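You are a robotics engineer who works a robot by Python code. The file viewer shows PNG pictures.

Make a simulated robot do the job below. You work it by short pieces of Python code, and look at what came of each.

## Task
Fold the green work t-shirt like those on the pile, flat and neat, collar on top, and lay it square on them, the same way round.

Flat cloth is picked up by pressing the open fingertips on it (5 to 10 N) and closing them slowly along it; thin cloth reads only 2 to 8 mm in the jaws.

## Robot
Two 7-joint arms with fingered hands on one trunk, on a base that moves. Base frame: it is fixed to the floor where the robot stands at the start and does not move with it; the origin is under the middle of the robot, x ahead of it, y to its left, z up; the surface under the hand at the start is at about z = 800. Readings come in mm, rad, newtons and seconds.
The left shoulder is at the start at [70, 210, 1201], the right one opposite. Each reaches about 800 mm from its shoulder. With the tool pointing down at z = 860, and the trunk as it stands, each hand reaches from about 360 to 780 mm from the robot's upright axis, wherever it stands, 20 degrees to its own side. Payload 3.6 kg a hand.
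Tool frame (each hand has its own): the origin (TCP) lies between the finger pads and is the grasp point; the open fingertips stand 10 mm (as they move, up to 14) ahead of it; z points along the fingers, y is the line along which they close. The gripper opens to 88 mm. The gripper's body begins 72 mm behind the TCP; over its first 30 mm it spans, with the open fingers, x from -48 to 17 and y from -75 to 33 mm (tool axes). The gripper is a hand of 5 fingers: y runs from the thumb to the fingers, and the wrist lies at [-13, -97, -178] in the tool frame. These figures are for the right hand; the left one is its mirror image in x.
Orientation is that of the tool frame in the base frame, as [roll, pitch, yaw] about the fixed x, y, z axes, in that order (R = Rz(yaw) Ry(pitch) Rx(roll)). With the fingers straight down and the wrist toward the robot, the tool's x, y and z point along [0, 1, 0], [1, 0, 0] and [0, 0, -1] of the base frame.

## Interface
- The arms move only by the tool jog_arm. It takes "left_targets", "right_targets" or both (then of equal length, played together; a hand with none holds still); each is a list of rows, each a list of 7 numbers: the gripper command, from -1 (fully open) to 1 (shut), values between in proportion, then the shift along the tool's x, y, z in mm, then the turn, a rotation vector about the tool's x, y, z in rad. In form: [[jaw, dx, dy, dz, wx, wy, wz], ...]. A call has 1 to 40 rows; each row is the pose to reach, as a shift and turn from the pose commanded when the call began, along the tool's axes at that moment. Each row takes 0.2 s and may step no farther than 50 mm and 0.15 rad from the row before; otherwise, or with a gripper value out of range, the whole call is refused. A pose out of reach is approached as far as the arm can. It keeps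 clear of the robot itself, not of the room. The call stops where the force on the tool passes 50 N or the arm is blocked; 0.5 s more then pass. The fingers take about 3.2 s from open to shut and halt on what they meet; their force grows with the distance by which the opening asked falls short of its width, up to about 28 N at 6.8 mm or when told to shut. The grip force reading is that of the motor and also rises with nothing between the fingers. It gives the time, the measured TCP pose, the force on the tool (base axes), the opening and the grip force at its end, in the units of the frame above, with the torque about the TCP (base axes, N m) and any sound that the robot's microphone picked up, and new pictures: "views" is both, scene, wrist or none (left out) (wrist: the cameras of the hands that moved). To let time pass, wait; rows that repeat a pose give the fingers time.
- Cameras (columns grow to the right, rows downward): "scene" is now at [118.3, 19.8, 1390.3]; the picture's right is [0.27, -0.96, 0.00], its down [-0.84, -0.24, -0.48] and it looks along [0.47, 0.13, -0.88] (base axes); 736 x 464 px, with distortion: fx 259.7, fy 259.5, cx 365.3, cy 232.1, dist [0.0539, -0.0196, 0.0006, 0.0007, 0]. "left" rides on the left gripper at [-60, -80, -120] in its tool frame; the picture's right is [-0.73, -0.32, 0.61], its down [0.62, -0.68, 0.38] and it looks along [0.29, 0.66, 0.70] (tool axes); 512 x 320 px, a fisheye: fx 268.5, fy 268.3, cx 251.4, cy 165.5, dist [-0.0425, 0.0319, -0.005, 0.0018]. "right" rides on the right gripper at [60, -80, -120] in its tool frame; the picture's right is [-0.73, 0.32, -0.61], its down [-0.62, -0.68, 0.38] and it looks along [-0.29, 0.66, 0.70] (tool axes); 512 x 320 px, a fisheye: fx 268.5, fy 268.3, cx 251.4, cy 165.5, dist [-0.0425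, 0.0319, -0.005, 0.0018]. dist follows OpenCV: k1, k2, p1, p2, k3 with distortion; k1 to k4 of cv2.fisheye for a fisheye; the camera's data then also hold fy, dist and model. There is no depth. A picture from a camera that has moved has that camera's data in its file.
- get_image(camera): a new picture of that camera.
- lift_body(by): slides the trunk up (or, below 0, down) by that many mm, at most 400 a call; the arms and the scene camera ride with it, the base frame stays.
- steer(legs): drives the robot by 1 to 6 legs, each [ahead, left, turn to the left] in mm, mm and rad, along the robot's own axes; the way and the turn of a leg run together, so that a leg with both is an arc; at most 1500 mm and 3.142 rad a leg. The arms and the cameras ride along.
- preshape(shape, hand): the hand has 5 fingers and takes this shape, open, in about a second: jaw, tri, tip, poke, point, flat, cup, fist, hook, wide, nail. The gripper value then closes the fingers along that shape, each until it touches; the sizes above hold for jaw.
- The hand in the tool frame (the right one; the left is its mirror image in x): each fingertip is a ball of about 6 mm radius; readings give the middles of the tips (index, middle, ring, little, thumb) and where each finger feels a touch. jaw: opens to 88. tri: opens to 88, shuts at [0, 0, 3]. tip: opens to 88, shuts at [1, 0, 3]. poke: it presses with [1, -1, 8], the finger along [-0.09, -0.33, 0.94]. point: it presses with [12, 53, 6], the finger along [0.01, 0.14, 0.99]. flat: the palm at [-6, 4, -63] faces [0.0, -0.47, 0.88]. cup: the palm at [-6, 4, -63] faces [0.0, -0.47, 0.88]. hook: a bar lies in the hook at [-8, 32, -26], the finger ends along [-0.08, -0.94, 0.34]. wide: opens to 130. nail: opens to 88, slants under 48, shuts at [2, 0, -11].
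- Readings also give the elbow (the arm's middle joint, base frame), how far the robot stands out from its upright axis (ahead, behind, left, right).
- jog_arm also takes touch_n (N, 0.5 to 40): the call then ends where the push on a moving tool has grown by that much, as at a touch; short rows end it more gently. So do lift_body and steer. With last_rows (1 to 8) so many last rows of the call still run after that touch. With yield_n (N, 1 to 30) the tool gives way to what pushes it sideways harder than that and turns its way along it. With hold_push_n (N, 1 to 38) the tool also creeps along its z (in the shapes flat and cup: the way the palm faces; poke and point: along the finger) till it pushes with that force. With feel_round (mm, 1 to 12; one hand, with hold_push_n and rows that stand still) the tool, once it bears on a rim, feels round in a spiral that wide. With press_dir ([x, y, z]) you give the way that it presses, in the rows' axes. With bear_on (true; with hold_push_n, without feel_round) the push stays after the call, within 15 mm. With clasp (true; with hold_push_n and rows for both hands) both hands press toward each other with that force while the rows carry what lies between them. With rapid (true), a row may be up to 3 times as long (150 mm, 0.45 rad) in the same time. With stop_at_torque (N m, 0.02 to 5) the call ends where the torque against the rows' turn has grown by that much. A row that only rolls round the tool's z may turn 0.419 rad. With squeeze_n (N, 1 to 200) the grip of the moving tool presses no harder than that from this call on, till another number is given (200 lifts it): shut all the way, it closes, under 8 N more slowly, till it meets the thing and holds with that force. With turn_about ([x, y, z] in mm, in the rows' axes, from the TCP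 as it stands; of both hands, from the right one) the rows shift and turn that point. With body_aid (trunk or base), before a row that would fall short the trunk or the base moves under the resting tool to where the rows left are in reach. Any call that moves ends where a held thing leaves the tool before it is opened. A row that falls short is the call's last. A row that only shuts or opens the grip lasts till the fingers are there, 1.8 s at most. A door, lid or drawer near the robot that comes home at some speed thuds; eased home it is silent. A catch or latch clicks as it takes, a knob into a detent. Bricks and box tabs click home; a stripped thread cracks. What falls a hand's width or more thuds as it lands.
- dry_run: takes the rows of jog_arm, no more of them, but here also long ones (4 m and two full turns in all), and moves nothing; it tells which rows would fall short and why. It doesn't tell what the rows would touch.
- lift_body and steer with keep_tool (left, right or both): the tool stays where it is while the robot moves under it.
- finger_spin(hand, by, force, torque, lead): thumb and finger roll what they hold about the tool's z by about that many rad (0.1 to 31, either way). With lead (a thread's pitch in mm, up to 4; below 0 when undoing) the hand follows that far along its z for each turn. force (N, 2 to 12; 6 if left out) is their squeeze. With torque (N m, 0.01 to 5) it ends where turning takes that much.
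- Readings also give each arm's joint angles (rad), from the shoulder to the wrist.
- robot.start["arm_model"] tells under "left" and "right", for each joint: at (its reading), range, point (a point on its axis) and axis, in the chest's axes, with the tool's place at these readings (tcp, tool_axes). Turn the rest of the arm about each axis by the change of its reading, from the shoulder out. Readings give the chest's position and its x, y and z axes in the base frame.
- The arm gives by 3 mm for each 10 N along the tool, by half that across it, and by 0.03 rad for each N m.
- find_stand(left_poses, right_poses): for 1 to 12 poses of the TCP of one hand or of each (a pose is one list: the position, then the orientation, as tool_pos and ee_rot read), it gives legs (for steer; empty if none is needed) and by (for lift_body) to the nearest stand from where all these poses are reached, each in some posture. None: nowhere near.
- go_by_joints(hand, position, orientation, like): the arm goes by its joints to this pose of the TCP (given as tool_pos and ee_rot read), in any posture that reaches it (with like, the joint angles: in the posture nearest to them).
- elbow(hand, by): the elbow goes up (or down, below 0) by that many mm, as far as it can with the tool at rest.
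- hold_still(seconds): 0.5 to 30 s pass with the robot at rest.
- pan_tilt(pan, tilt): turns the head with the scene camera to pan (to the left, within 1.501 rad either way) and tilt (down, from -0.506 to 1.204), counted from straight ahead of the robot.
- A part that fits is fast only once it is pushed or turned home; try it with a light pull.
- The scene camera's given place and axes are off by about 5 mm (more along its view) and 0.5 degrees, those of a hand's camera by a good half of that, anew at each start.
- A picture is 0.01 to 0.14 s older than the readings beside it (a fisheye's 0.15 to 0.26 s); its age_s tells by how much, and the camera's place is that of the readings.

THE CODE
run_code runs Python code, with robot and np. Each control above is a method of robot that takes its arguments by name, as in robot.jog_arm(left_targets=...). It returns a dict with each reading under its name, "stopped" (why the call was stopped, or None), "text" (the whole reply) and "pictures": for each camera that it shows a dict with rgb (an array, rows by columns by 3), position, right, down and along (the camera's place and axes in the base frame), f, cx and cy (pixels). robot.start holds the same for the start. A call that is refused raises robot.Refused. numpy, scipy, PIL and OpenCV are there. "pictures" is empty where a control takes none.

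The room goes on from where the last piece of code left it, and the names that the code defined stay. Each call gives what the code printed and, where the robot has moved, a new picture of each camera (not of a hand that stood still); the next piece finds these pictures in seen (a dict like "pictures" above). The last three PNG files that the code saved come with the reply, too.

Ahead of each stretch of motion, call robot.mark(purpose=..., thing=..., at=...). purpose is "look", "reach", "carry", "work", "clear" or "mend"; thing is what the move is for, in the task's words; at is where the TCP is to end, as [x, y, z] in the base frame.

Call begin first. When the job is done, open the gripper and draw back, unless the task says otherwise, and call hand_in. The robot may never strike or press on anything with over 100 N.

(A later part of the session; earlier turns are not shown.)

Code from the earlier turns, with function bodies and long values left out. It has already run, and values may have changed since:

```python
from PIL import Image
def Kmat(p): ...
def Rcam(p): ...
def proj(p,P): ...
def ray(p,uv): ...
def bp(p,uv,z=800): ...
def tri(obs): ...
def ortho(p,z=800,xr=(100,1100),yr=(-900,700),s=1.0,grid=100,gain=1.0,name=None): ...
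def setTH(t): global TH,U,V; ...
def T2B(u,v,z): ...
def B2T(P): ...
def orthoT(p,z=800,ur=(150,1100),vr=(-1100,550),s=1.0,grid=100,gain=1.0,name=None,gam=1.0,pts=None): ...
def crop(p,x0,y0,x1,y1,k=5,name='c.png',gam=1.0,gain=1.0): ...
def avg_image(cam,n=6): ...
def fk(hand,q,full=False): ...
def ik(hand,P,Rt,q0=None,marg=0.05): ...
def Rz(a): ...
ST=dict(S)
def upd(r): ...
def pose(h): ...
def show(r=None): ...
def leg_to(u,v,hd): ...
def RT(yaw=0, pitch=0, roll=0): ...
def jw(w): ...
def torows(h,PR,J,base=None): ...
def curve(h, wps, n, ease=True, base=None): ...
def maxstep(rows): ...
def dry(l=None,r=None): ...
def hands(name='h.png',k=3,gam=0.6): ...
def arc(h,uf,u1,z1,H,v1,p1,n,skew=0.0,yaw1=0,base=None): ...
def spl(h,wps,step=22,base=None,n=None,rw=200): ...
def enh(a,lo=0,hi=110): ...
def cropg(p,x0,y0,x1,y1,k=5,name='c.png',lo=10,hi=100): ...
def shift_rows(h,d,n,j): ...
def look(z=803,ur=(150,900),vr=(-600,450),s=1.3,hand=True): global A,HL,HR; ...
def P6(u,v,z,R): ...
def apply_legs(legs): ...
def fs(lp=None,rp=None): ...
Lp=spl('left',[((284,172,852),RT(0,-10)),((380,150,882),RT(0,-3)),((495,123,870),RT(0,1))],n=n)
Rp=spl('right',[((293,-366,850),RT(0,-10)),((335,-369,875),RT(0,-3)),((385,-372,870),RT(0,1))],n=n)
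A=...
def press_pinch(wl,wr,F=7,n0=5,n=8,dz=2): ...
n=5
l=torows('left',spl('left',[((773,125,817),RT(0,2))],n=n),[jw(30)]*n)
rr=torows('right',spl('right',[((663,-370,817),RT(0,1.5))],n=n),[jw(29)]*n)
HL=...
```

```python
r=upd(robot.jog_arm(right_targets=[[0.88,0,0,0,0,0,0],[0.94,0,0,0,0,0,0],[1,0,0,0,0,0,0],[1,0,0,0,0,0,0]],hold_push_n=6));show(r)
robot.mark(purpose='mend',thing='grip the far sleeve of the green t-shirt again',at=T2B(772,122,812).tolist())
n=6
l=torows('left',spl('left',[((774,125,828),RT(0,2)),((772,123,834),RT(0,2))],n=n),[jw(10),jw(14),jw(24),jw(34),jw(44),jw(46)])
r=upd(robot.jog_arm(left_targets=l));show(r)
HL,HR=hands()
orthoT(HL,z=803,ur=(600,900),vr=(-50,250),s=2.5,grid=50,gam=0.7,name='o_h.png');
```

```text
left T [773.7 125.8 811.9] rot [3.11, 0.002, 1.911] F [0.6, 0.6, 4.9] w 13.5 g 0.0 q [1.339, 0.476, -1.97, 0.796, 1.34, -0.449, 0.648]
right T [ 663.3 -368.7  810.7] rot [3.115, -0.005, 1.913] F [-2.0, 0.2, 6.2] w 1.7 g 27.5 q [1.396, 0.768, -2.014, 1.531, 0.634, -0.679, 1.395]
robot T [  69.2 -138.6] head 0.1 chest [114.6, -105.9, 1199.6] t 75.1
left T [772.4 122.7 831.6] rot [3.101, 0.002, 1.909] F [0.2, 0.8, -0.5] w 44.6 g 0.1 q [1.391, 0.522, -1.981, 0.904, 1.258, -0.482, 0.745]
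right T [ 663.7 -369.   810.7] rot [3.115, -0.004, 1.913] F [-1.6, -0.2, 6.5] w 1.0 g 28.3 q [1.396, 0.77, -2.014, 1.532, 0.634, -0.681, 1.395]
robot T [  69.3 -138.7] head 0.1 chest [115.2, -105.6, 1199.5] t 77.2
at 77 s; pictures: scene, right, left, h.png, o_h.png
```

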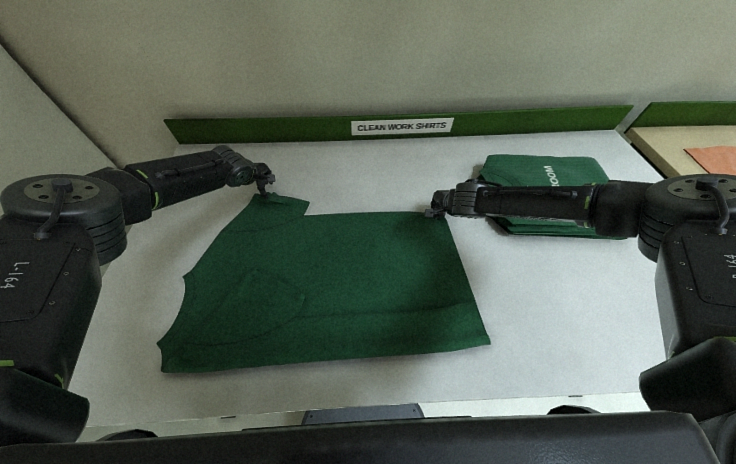

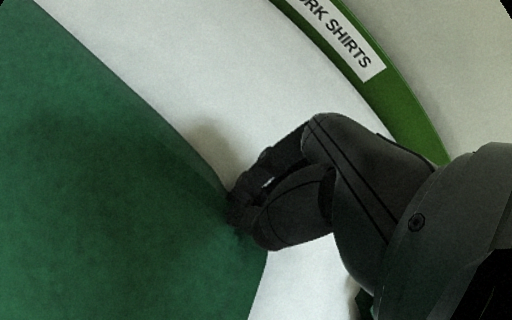

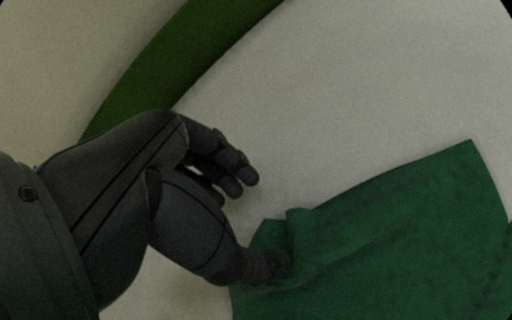

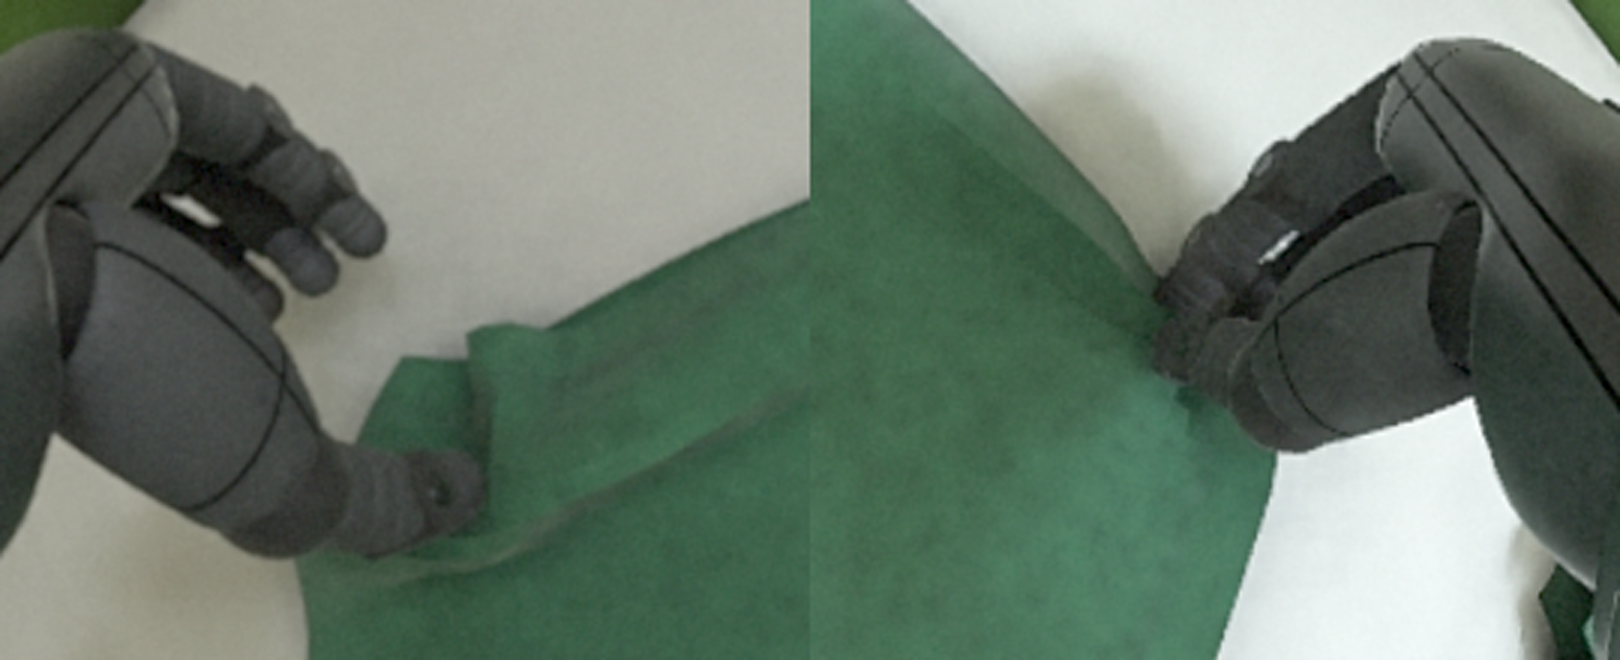

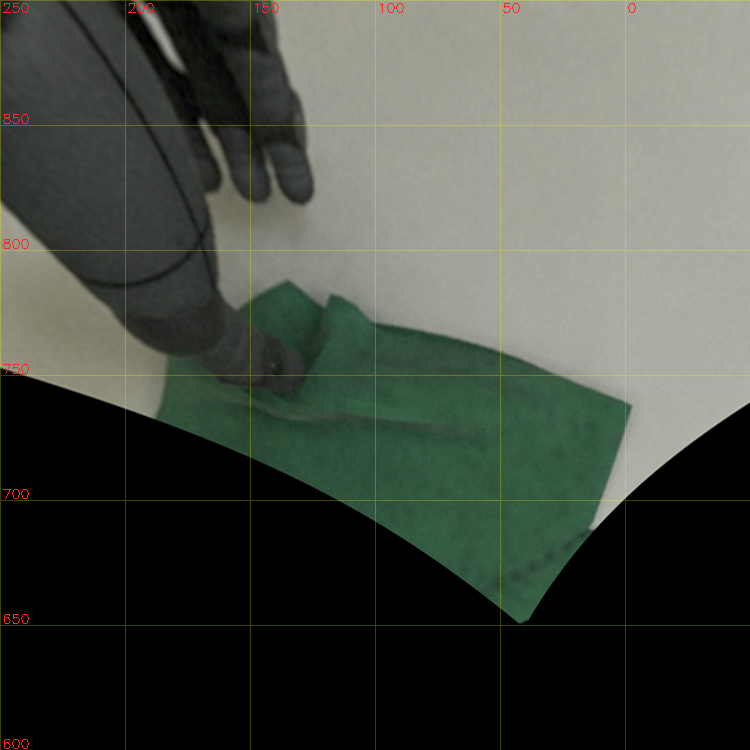

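```python
def press_pinch1(h,w,F=7,n0=5,n=8,dz=2):
    k=h+'_targets'
    r=upd(robot.jog_arm(**{k:[[jw(w),0,0,dz,0,0,0]]*n0},hold_push_n=F));show(r)
    if ST[h+'_contact_force'][2]<4.5:
        print('not pressed yet');return False
    l=[[float(j),0,0,0,0,0,0] for j in np.linspace(jw(w),1,n+1)[1:]]+[[1,0,0,0,0,0,0]]
    r=upd(robot.jog_arm(**{k:l},hold_push_n=F));show(r)
    return True
n=5
l=torows('left',spl('left',[((754,126,833),RT(0,2)),((751,126,817),RT(0,2.5))],n=n),[jw(46)]*n)
r=upd(robot.jog_arm(left_targets=l));show(r)
press_pinch1('left',46)
HL,HR=hands()
```

```text
left T [750.2 124.9 816.9] rot [3.101, 0.002, 1.911] F [-0.2, 0.9, 0.9] w 44.6 g 0.0 q [1.379, 0.588, -1.991, 1.035, 1.08, -0.48, 0.923]
right T [ 663.7 -369.   810.7] rot [3.115, -0.004, 1.913] F [-1.7, -0.3, 6.4] w 1.0 g 28.0 q [1.396, 0.77, -2.014, 1.532, 0.634, -0.681, 1.395]
robot T [  69.3 -138.7] head 0.1 chest [115.1, -105.5, 1199.5] t 78.7
left T [750.4 125.  814.7] rot [3.105, 0.0, 1.911] F [0.6, 0.7, 7.7] w 46.5 g 0.0 q [1.372, 0.579, -1.99, 1.014, 1.1, -0.476, 0.902]
right T [ 663.5 -370.   811.1] rot [3.114, -0.004, 1.911] F [-0.9, -0.9, 7.4] w 0.0 g 28.3 q [1.396, 0.768, -2.014, 1.529, 0.634, -0.679, 1.395]
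robot T [  69.2 -138.8] head 0.1 chest [114.3, -106.6, 1199.6] t 80.4
left T [751.  124.2 810.1] rot [3.096, 0.003, 1.909] F [0.5, -1.1, 7.6] w 5.9 g 28.3 q [1.356, 0.574, -1.983, 1.002, 1.079, -0.461, 0.916]
right T [ 663.6 -369.5  811.1] rot [3.114, -0.005, 1.911] F [-0.2, 0.6, 6.3] w 0.0 g 28.0 q [1.396, 0.768, -2.014, 1.529, 0.634, -0.679, 1.395]
robot T [  69.3 -138.7] head 0.1 chest [114.3, -106.8, 1199.6] t 85.2
at 85 s; pictures: scene, left, h.png
```

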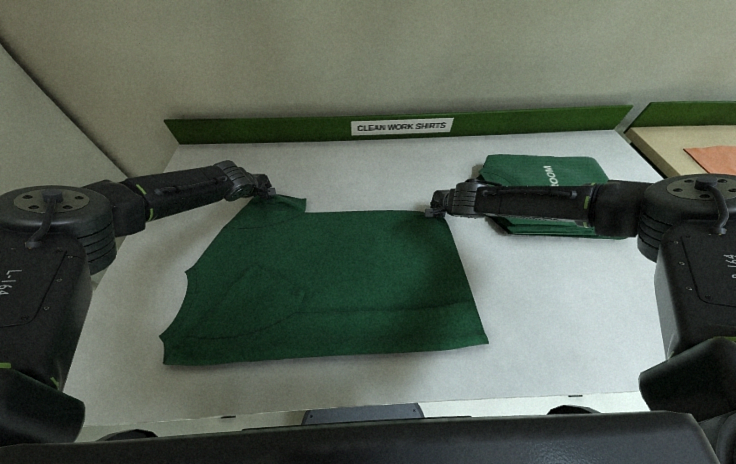

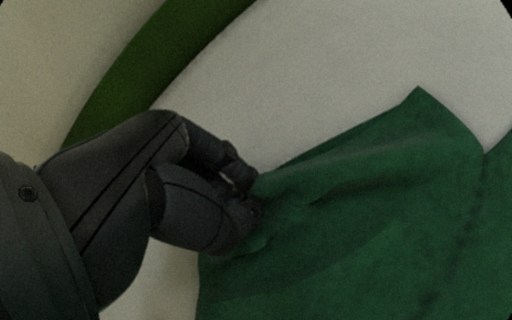

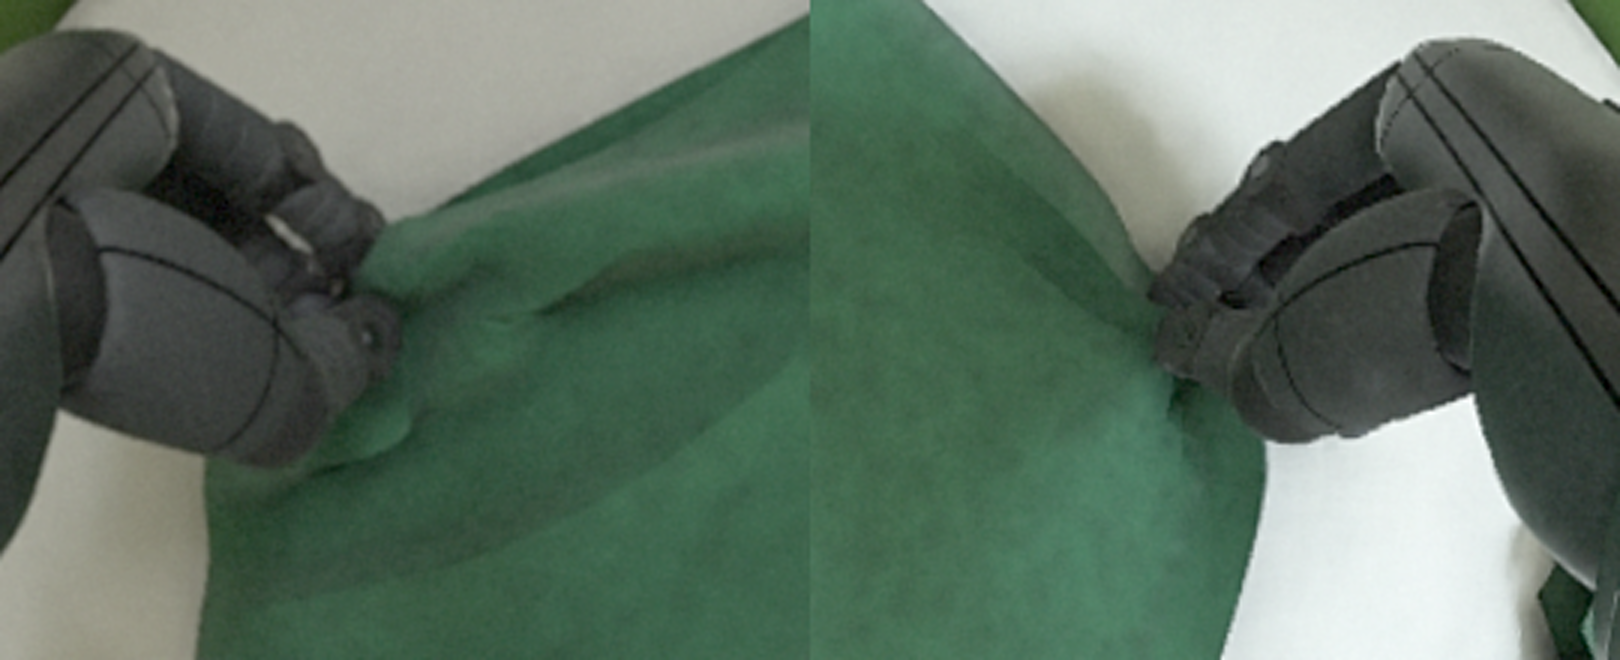

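```python
n=4
robot.mark(purpose='work',thing='fold the far side of the green t-shirt inward',at=T2B(738,124,842).tolist())
l=torows('left',spl('left',[((740,124,838),RT(0,3))],n=n),[1]*n)
rr=torows('right',spl('right',[((658,-369,830),RT(0,3))],n=n),[1]*n)
r=upd(robot.jog_arm(left_targets=l,right_targets=rr));show(r)
look(ur=(200,900),hand=False);HL,HR=hands()
```

```text
left T [740.3 125.3 834.4] rot [3.093, -0.007, 1.91] F [-0.9, 0.4, -0.4] w 2.3 g 27.9 q [1.414, 0.658, -1.969, 1.171, 0.976, -0.543, 1.007]
right T [ 657.8 -368.9  826.6] rot [3.091, 0.002, 1.909] F [0.3, 0.3, -0.3] w 0.0 g 28.1 q [1.414, 0.813, -1.995, 1.618, 0.586, -0.733, 1.421]
robot T [  69.3 -138.7] head 0.1 chest [116.3, -105.5, 1199.5] t 86.6
at 87 s; pictures: scene, right, left, o_s.png, h.png
```

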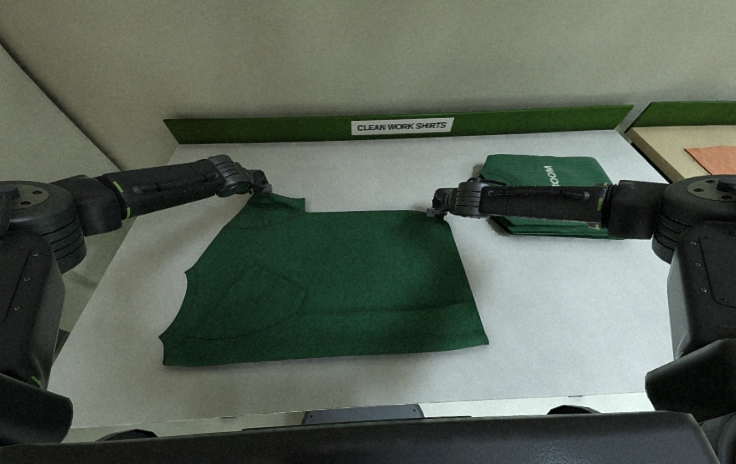

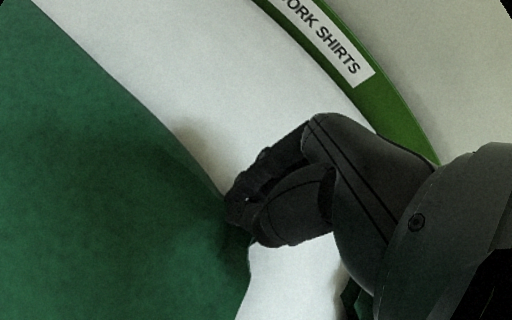

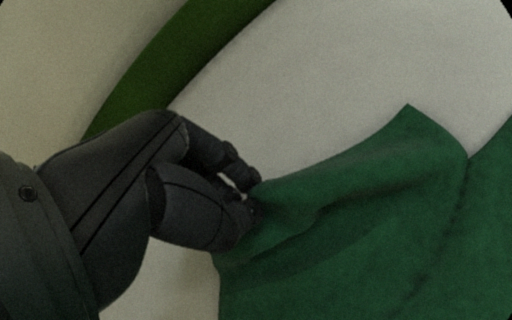

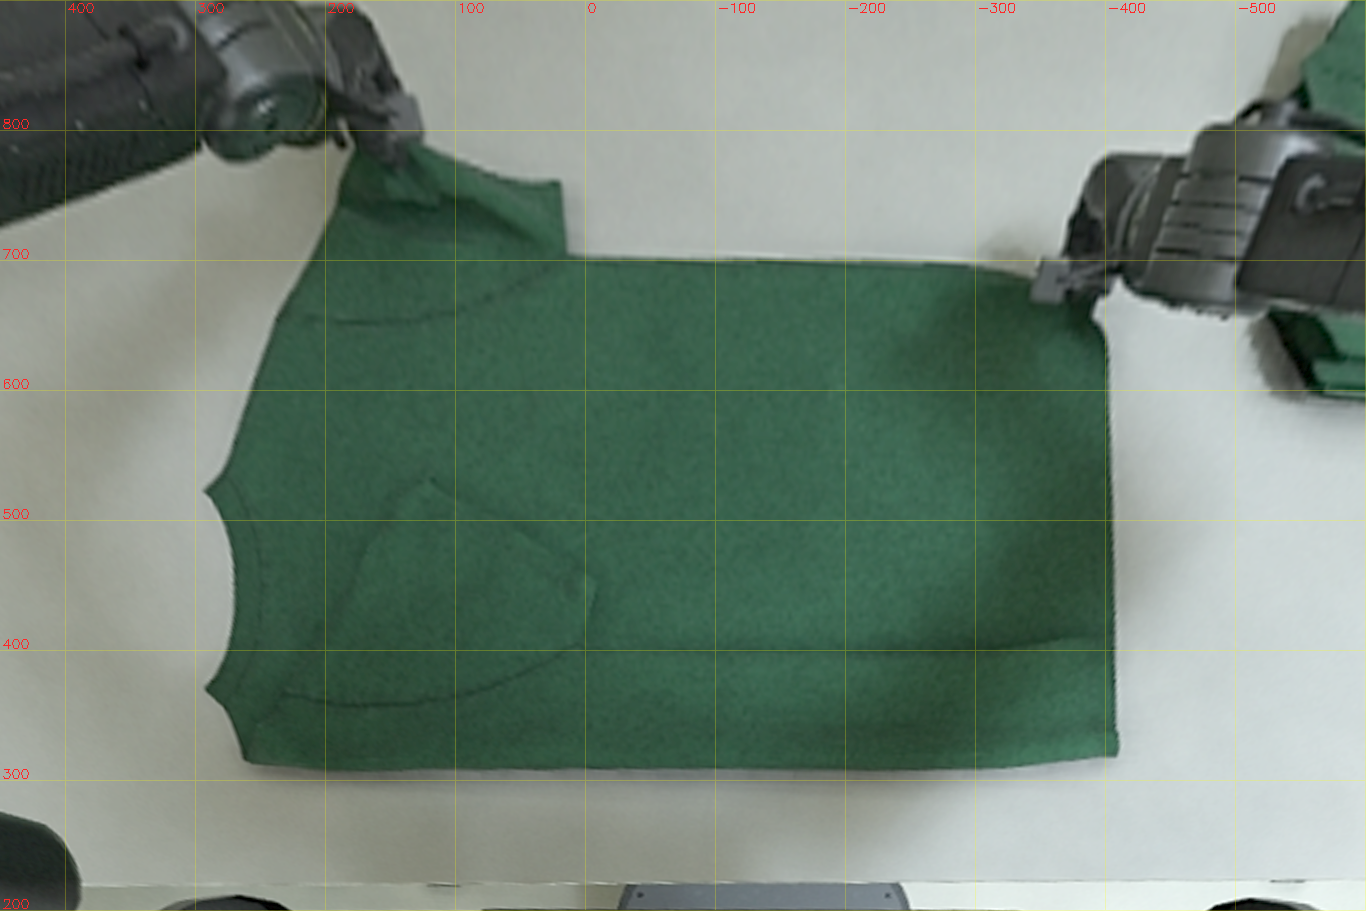

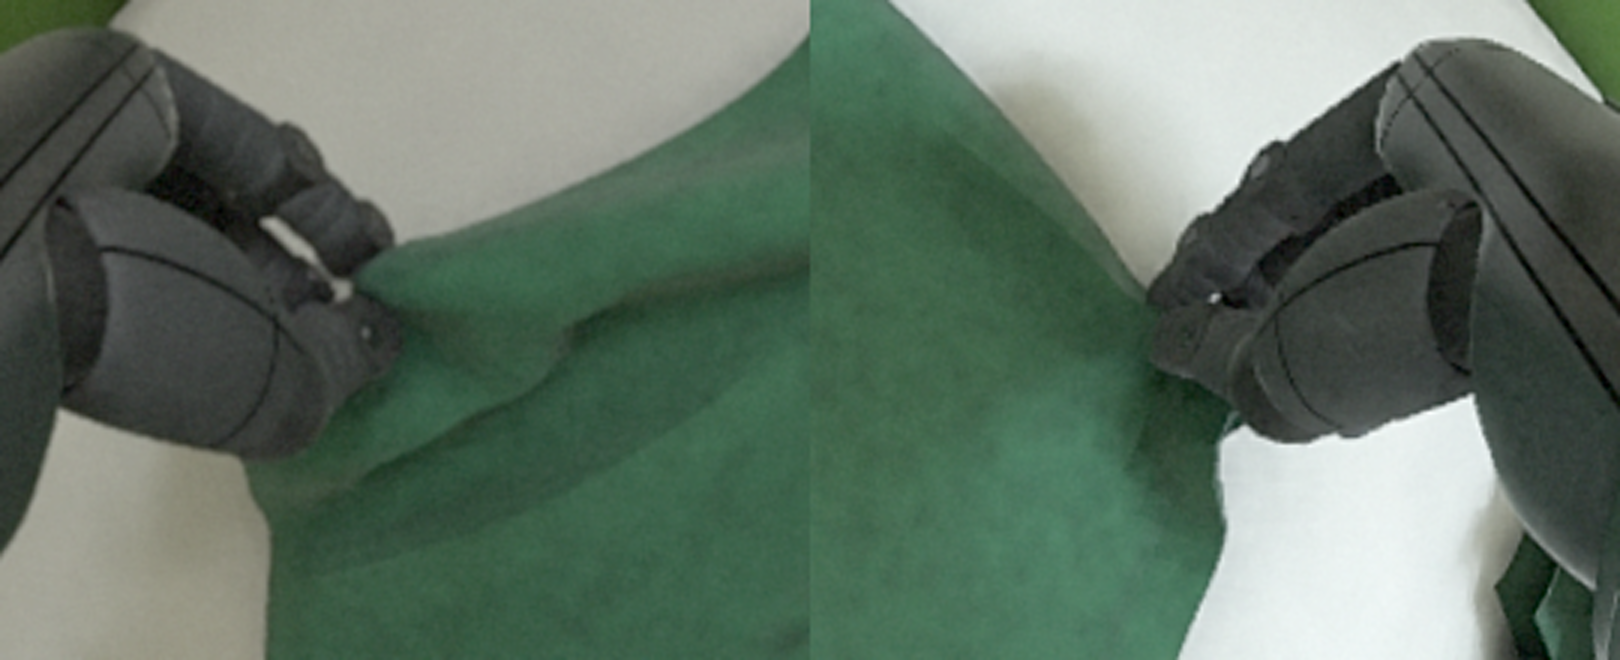

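```python
n=12
l=torows('left',spl('left',[((690,124,900),RT(0,6)),((603,124,978),RT(0,12))],n=n),[1]*n)
rr=torows('right',spl('right',[((638,-369,855),RT(0,8)),((603,-369,884),RT(0,18))],n=n),[1]*n)
if dry(l,rr):
    robot.mark(purpose='work',thing='fold the far side of the green t-shirt inward',at=T2B(603,124,978).tolist())
    r=upd(robot.jog_arm(left_targets=l,right_targets=rr));show(r)
    look(ur=(200,900))
    cropg(A,130,140,520,390,4,'c.png',0,110)
```

```text
every row is in reach
left T [602.4 123.2 978.3] rot [2.937, 0.002, 1.92] F [0.0, 0.2, -0.2] w 0.3 g 28.2 q [1.639, 1.196, -1.876, 2.133, 0.621, -0.965, 1.312]
right T [ 603.3 -369.3  883.9] rot [2.831, 0.0, 1.913] F [1.3, 1.9, -1.1] w 0.0 g 27.8 q [1.372, 1.054, -1.941, 2.049, 0.105, -0.951, 1.689]
robot T [  69.3 -138.7] head 0.1 chest [115.3, -105.6, 1199.2] t 89.6
at 90 s; pictures: scene, right, left, o_s.png, h.png, c.png
```

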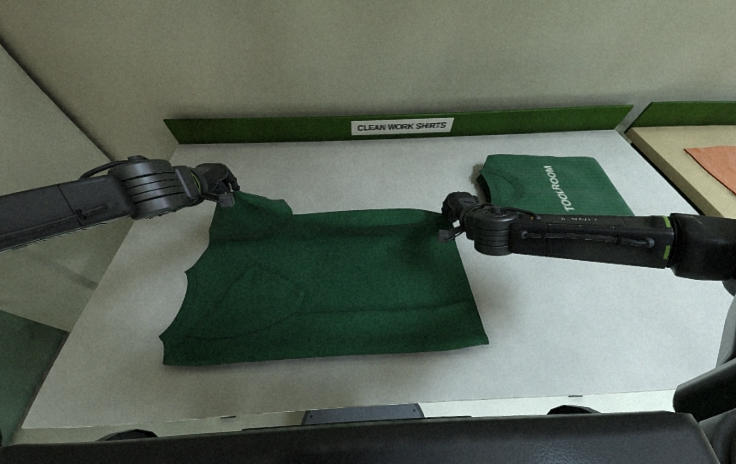

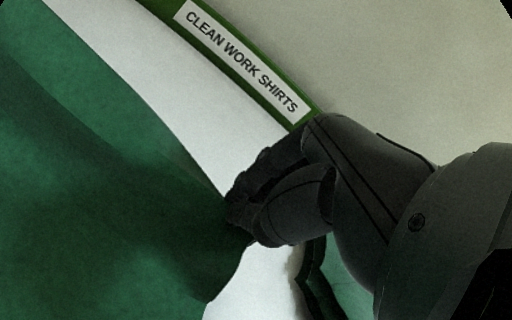

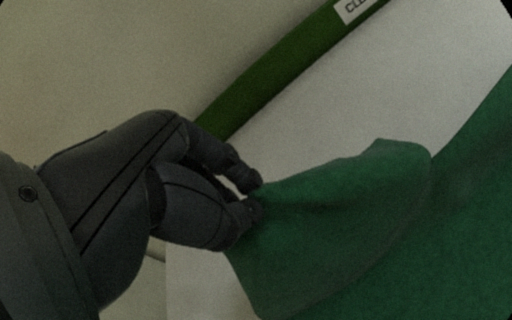

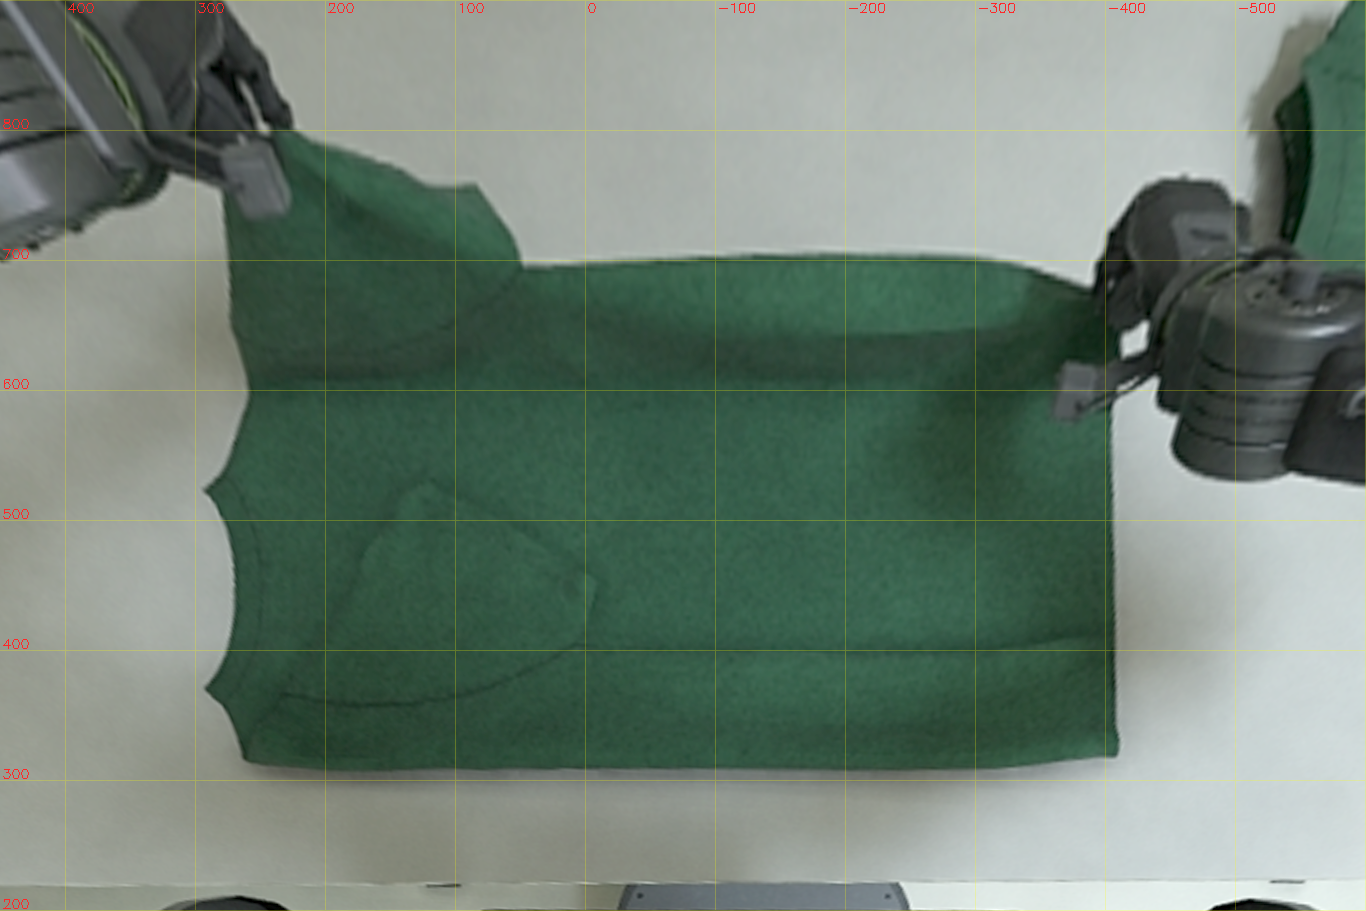

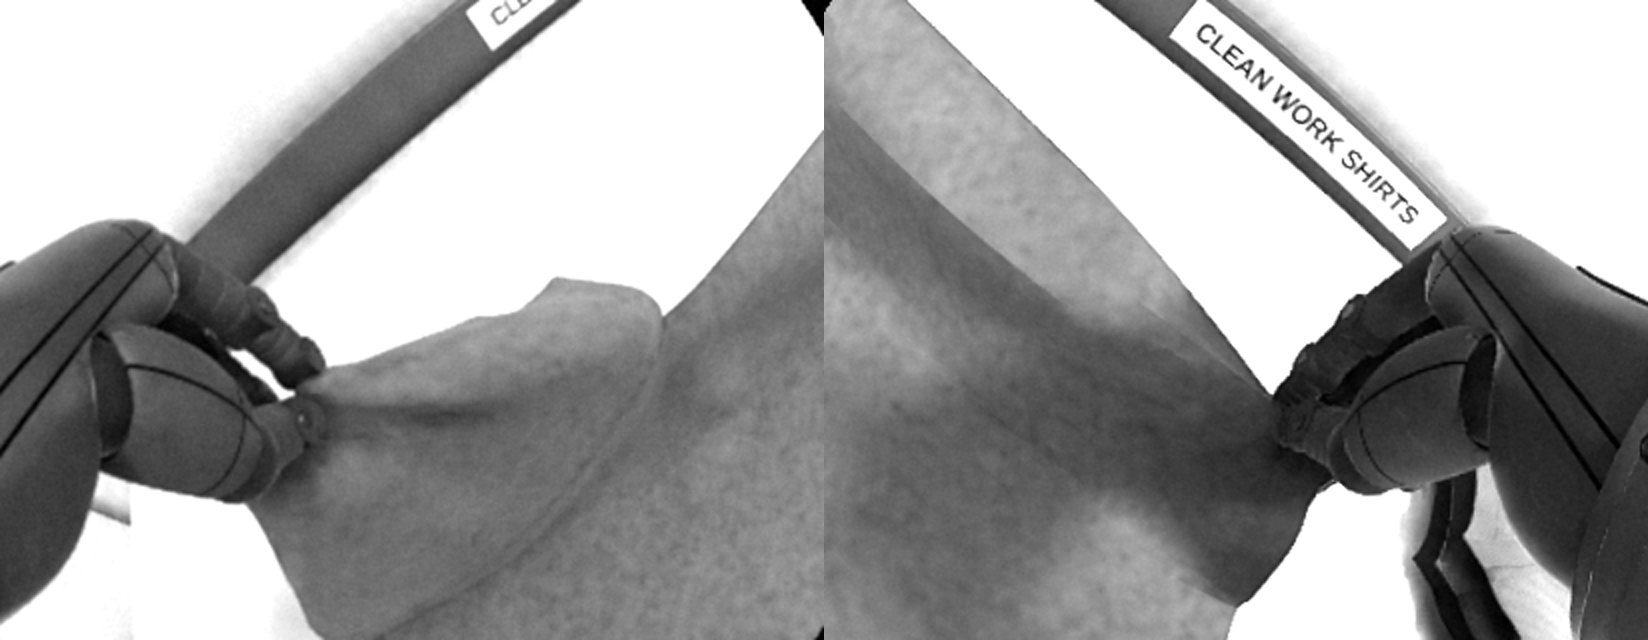

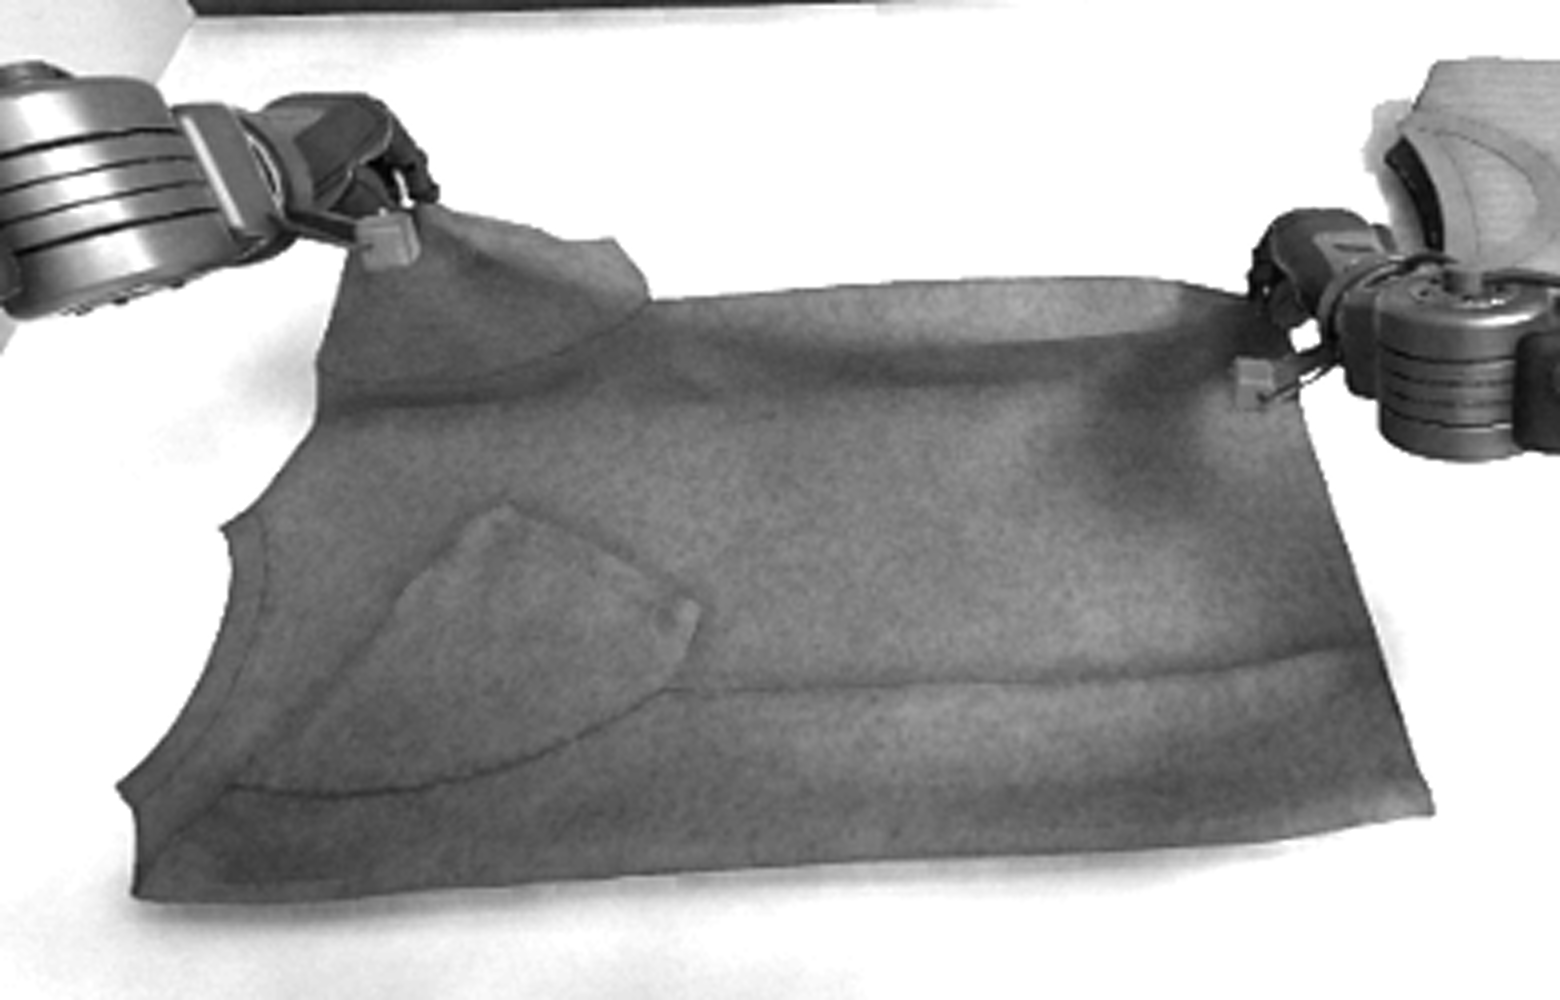

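```python
n=14
for pl,pr,ul in ((10,35,425),(0,30,410),(-8,25,400),(-15,20,395)):
    Lp=spl('left',[((575,124,974),RT(0,10)),((500,124,912),RT(0,(10+pl)/2)),((ul,124,834),RT(0,pl))],n=n)
    Rp=spl('right',[((585,-369,886),RT(0,20)),((545,-369,860),RT(0,(20+pr)/2)),((505,-369,828),RT(0,pr))],n=n)
    l=torows('left',Lp,[1]*n);rr=torows('right',Rp,[1]*n)
    print(pl,pr);dry(l,rr)
```

```text
10 35
every row is in reach
0 30
every row is in reach
-8 25
every row is in reach
-15 20
every row is in reach
at 90 s; pictures: scene
```

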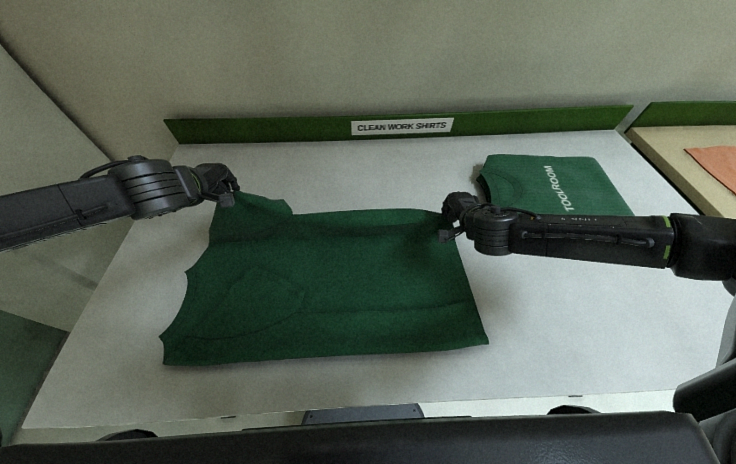

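```python
n=15
Lp=spl('left',[((575,124,976),RT(0,12)),((505,124,910),RT(0,11)),((434,124,836),RT(0,10))],n=n)
Rp=spl('right',[((586,-369,888),RT(0,21)),((548,-369,858),RT(0,26)),((519,-369,829),RT(0,30))],n=n)
l=torows('left',Lp,[1]*n);rr=torows('right',Rp,[1]*n)
if dry(l,rr):
    robot.mark(purpose='work',thing='fold the far side of the green t-shirt inward',at=T2B(434,124,836).tolist())
    r=upd(robot.jog_arm(left_targets=l,right_targets=rr));show(r)
    look(ur=(200,900))
    cropg(A,130,170,520,390,4,'c.png',0,110)
```

```text
every row is in reach
left T [435.  124.8 835.3] rot [2.96, -0.002, 1.904] F [0.2, 0.4, 0.3] w 0.0 g 27.5 q [1.239, 1.354, -2.176, 2.395, -0.215, -1.031, 1.799]
right T [ 519.6 -368.4  828.9] rot [2.62, 0.0, 1.915] F [1.2, 1.7, -1.1] w 0.0 g 27.5 q [1.037, 1.094, -2.012, 2.15, -0.564, -1.189, 2.028]
robot T [  69.3 -138.7] head 0.1 chest [114.6, -106.0, 1199.4] t 93.8
at 94 s; pictures: scene, right, left, o_s.png, h.png, c.png
```

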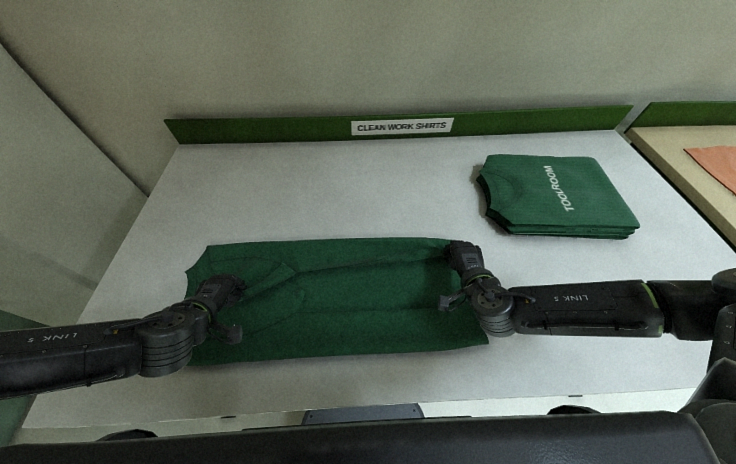

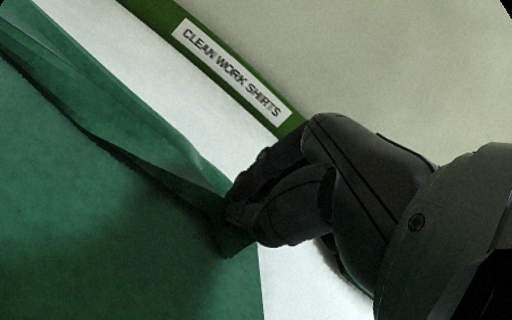

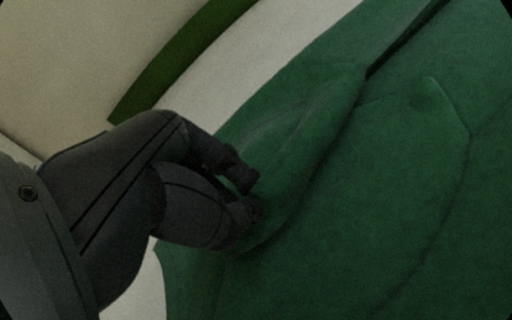

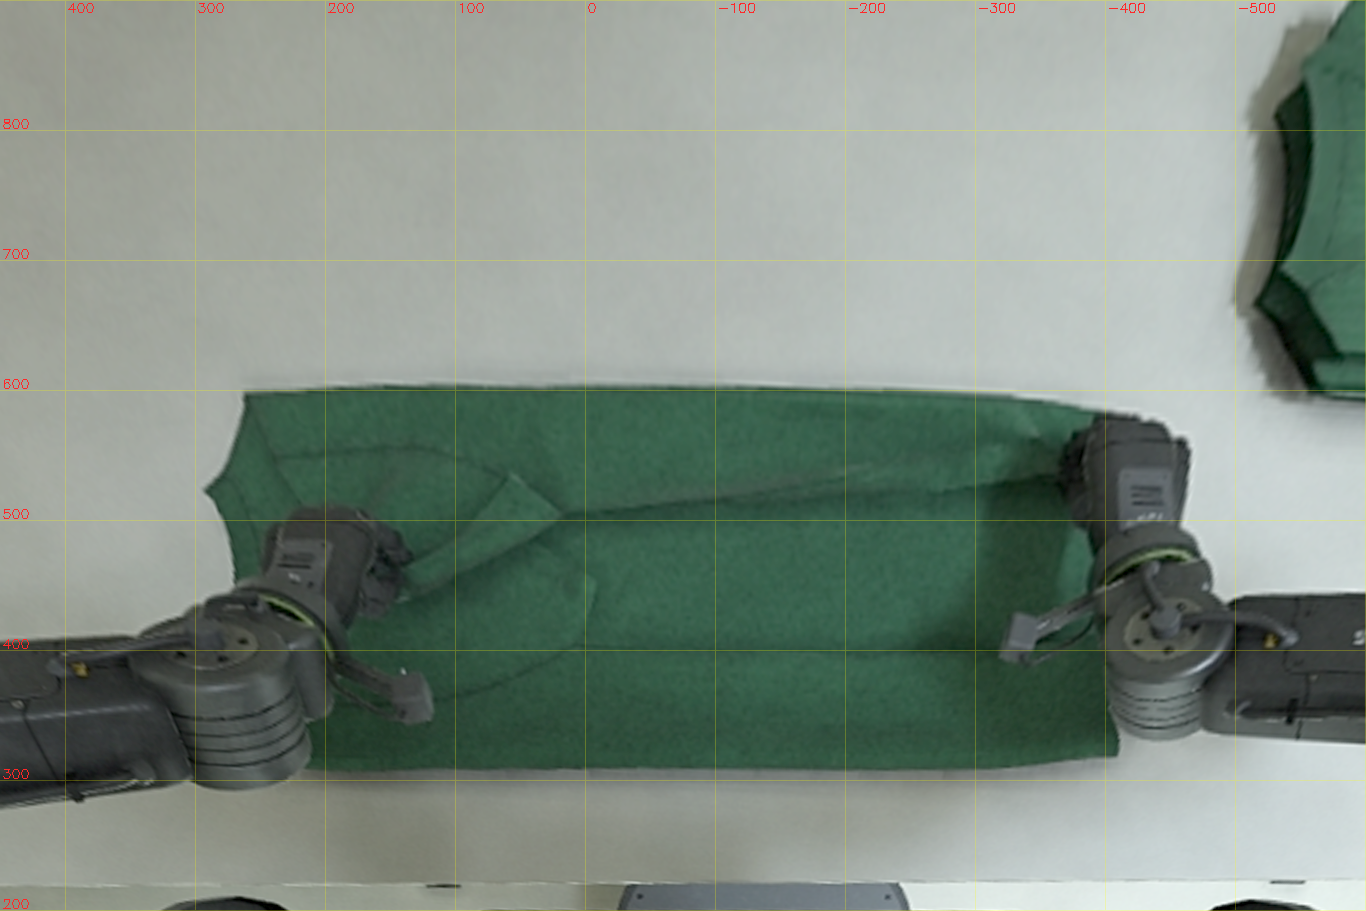

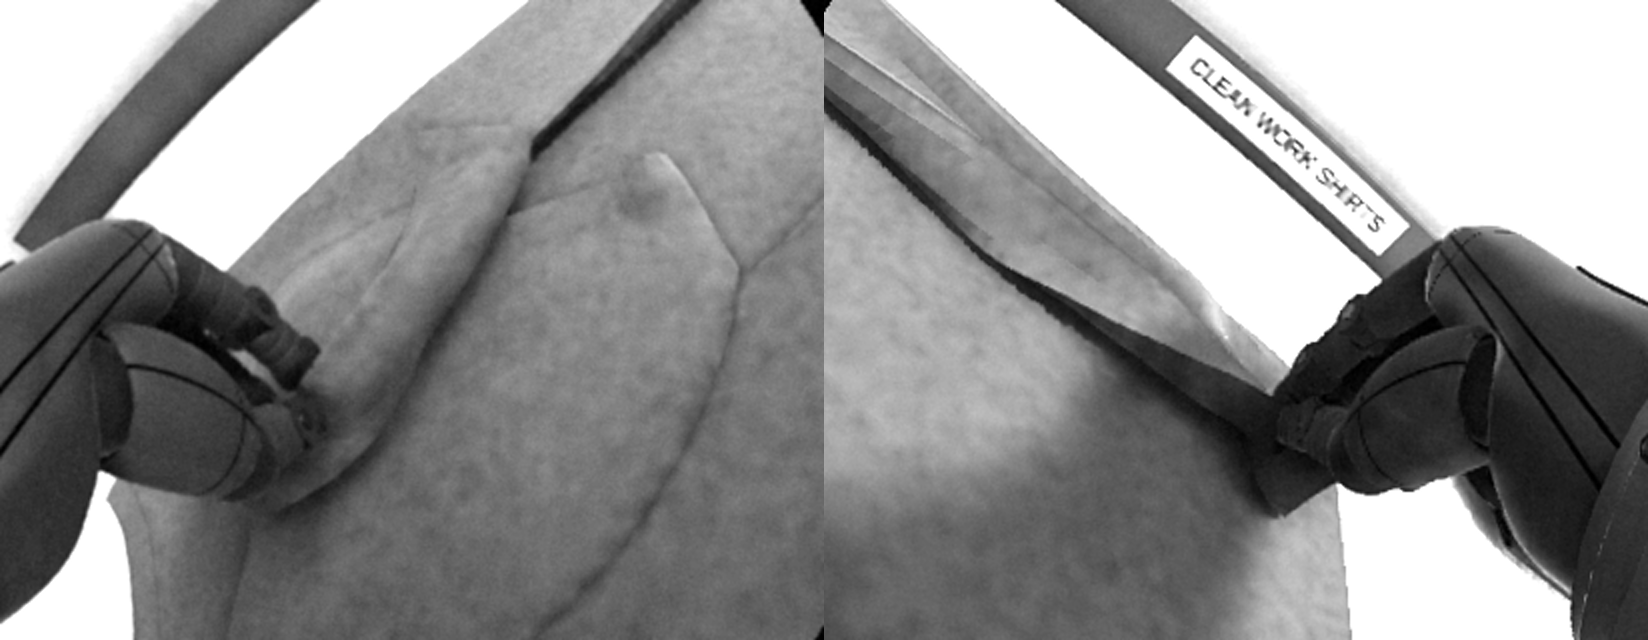

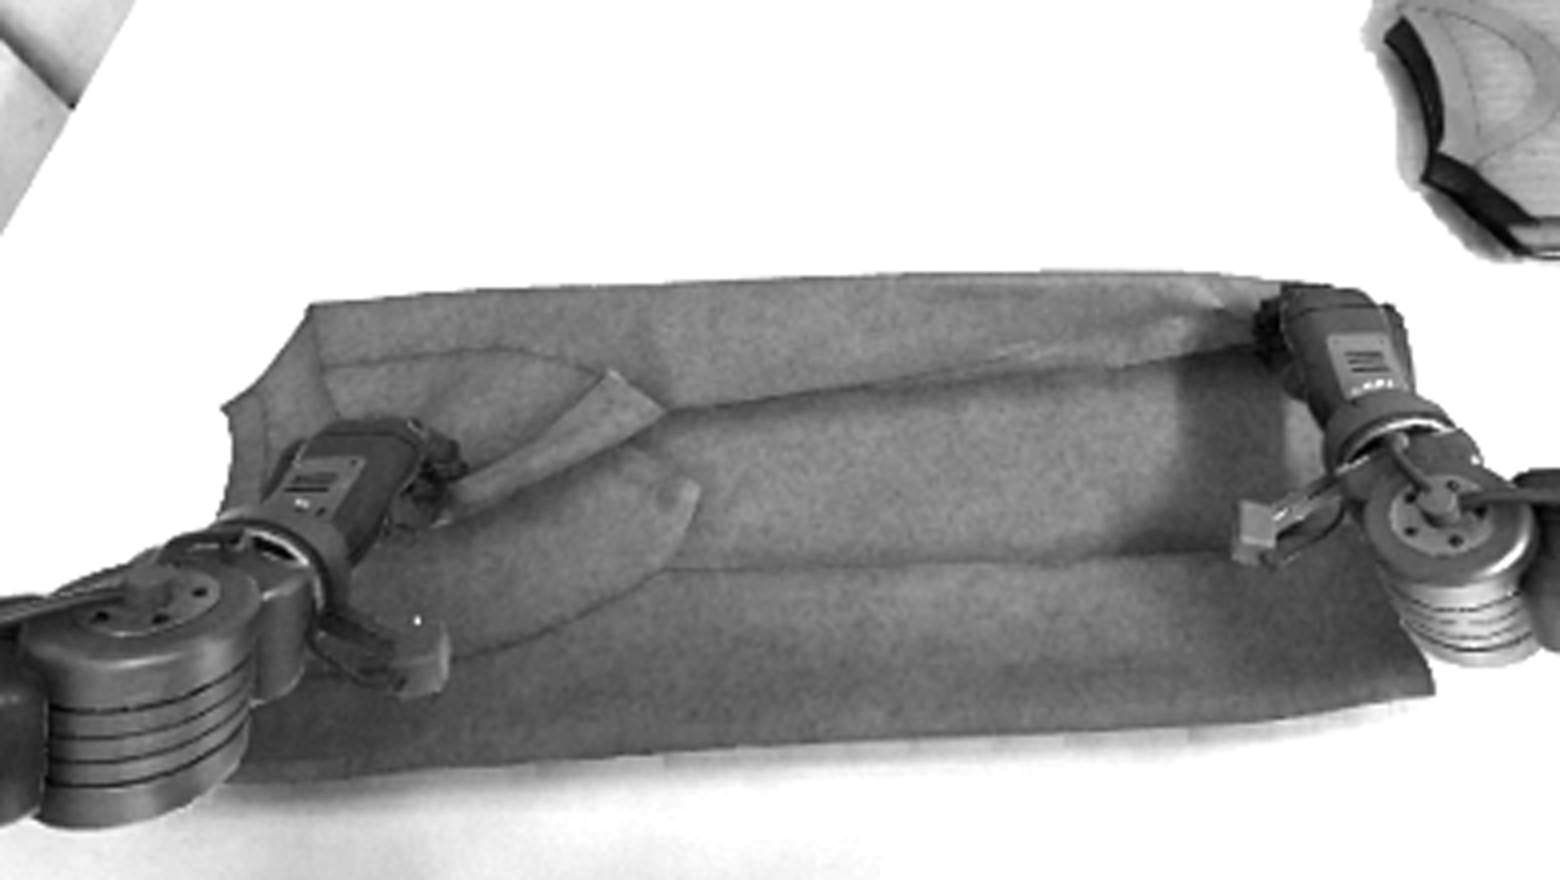

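```python
n=5
for pl in (10,5,0):
    Lp=spl('left',[((406,126,832),RT(0,pl))],n=n)
    Rp=spl('right',[((506,-371,826),RT(0,34))],n=n)
    l=torows('left',Lp,[1]*n);rr=torows('right',Rp,[1]*n)
    if dry(l,rr):
        r=upd(robot.jog_arm(left_targets=l,right_targets=rr));show(r)
        look(ur=(200,900))
        cropg(A,130,170,520,390,4,'c.png',0,110)
        break
```

```text
every row is in reach
left T [406.  126.  832.6] rot [2.97, -0.002, 1.911] F [0.4, 0.5, 0.3] w 0.0 g 27.8 q [1.105, 1.403, -2.115, 2.449, -0.29, -1.063, 1.805]
right T [ 505.4 -371.2  825.7] rot [2.543, 0.0, 1.909] F [1.5, 2.1, -1.6] w 0.0 g 28.0 q [0.915, 1.107, -1.963, 2.145, -0.719, -1.244, 2.066]
robot T [  69.3 -138.7] head 0.1 chest [114.2, -106.0, 1199.4] t 95.2
at 99 s; pictures: scene, right, left, o_s.png, h.png, c.png
```

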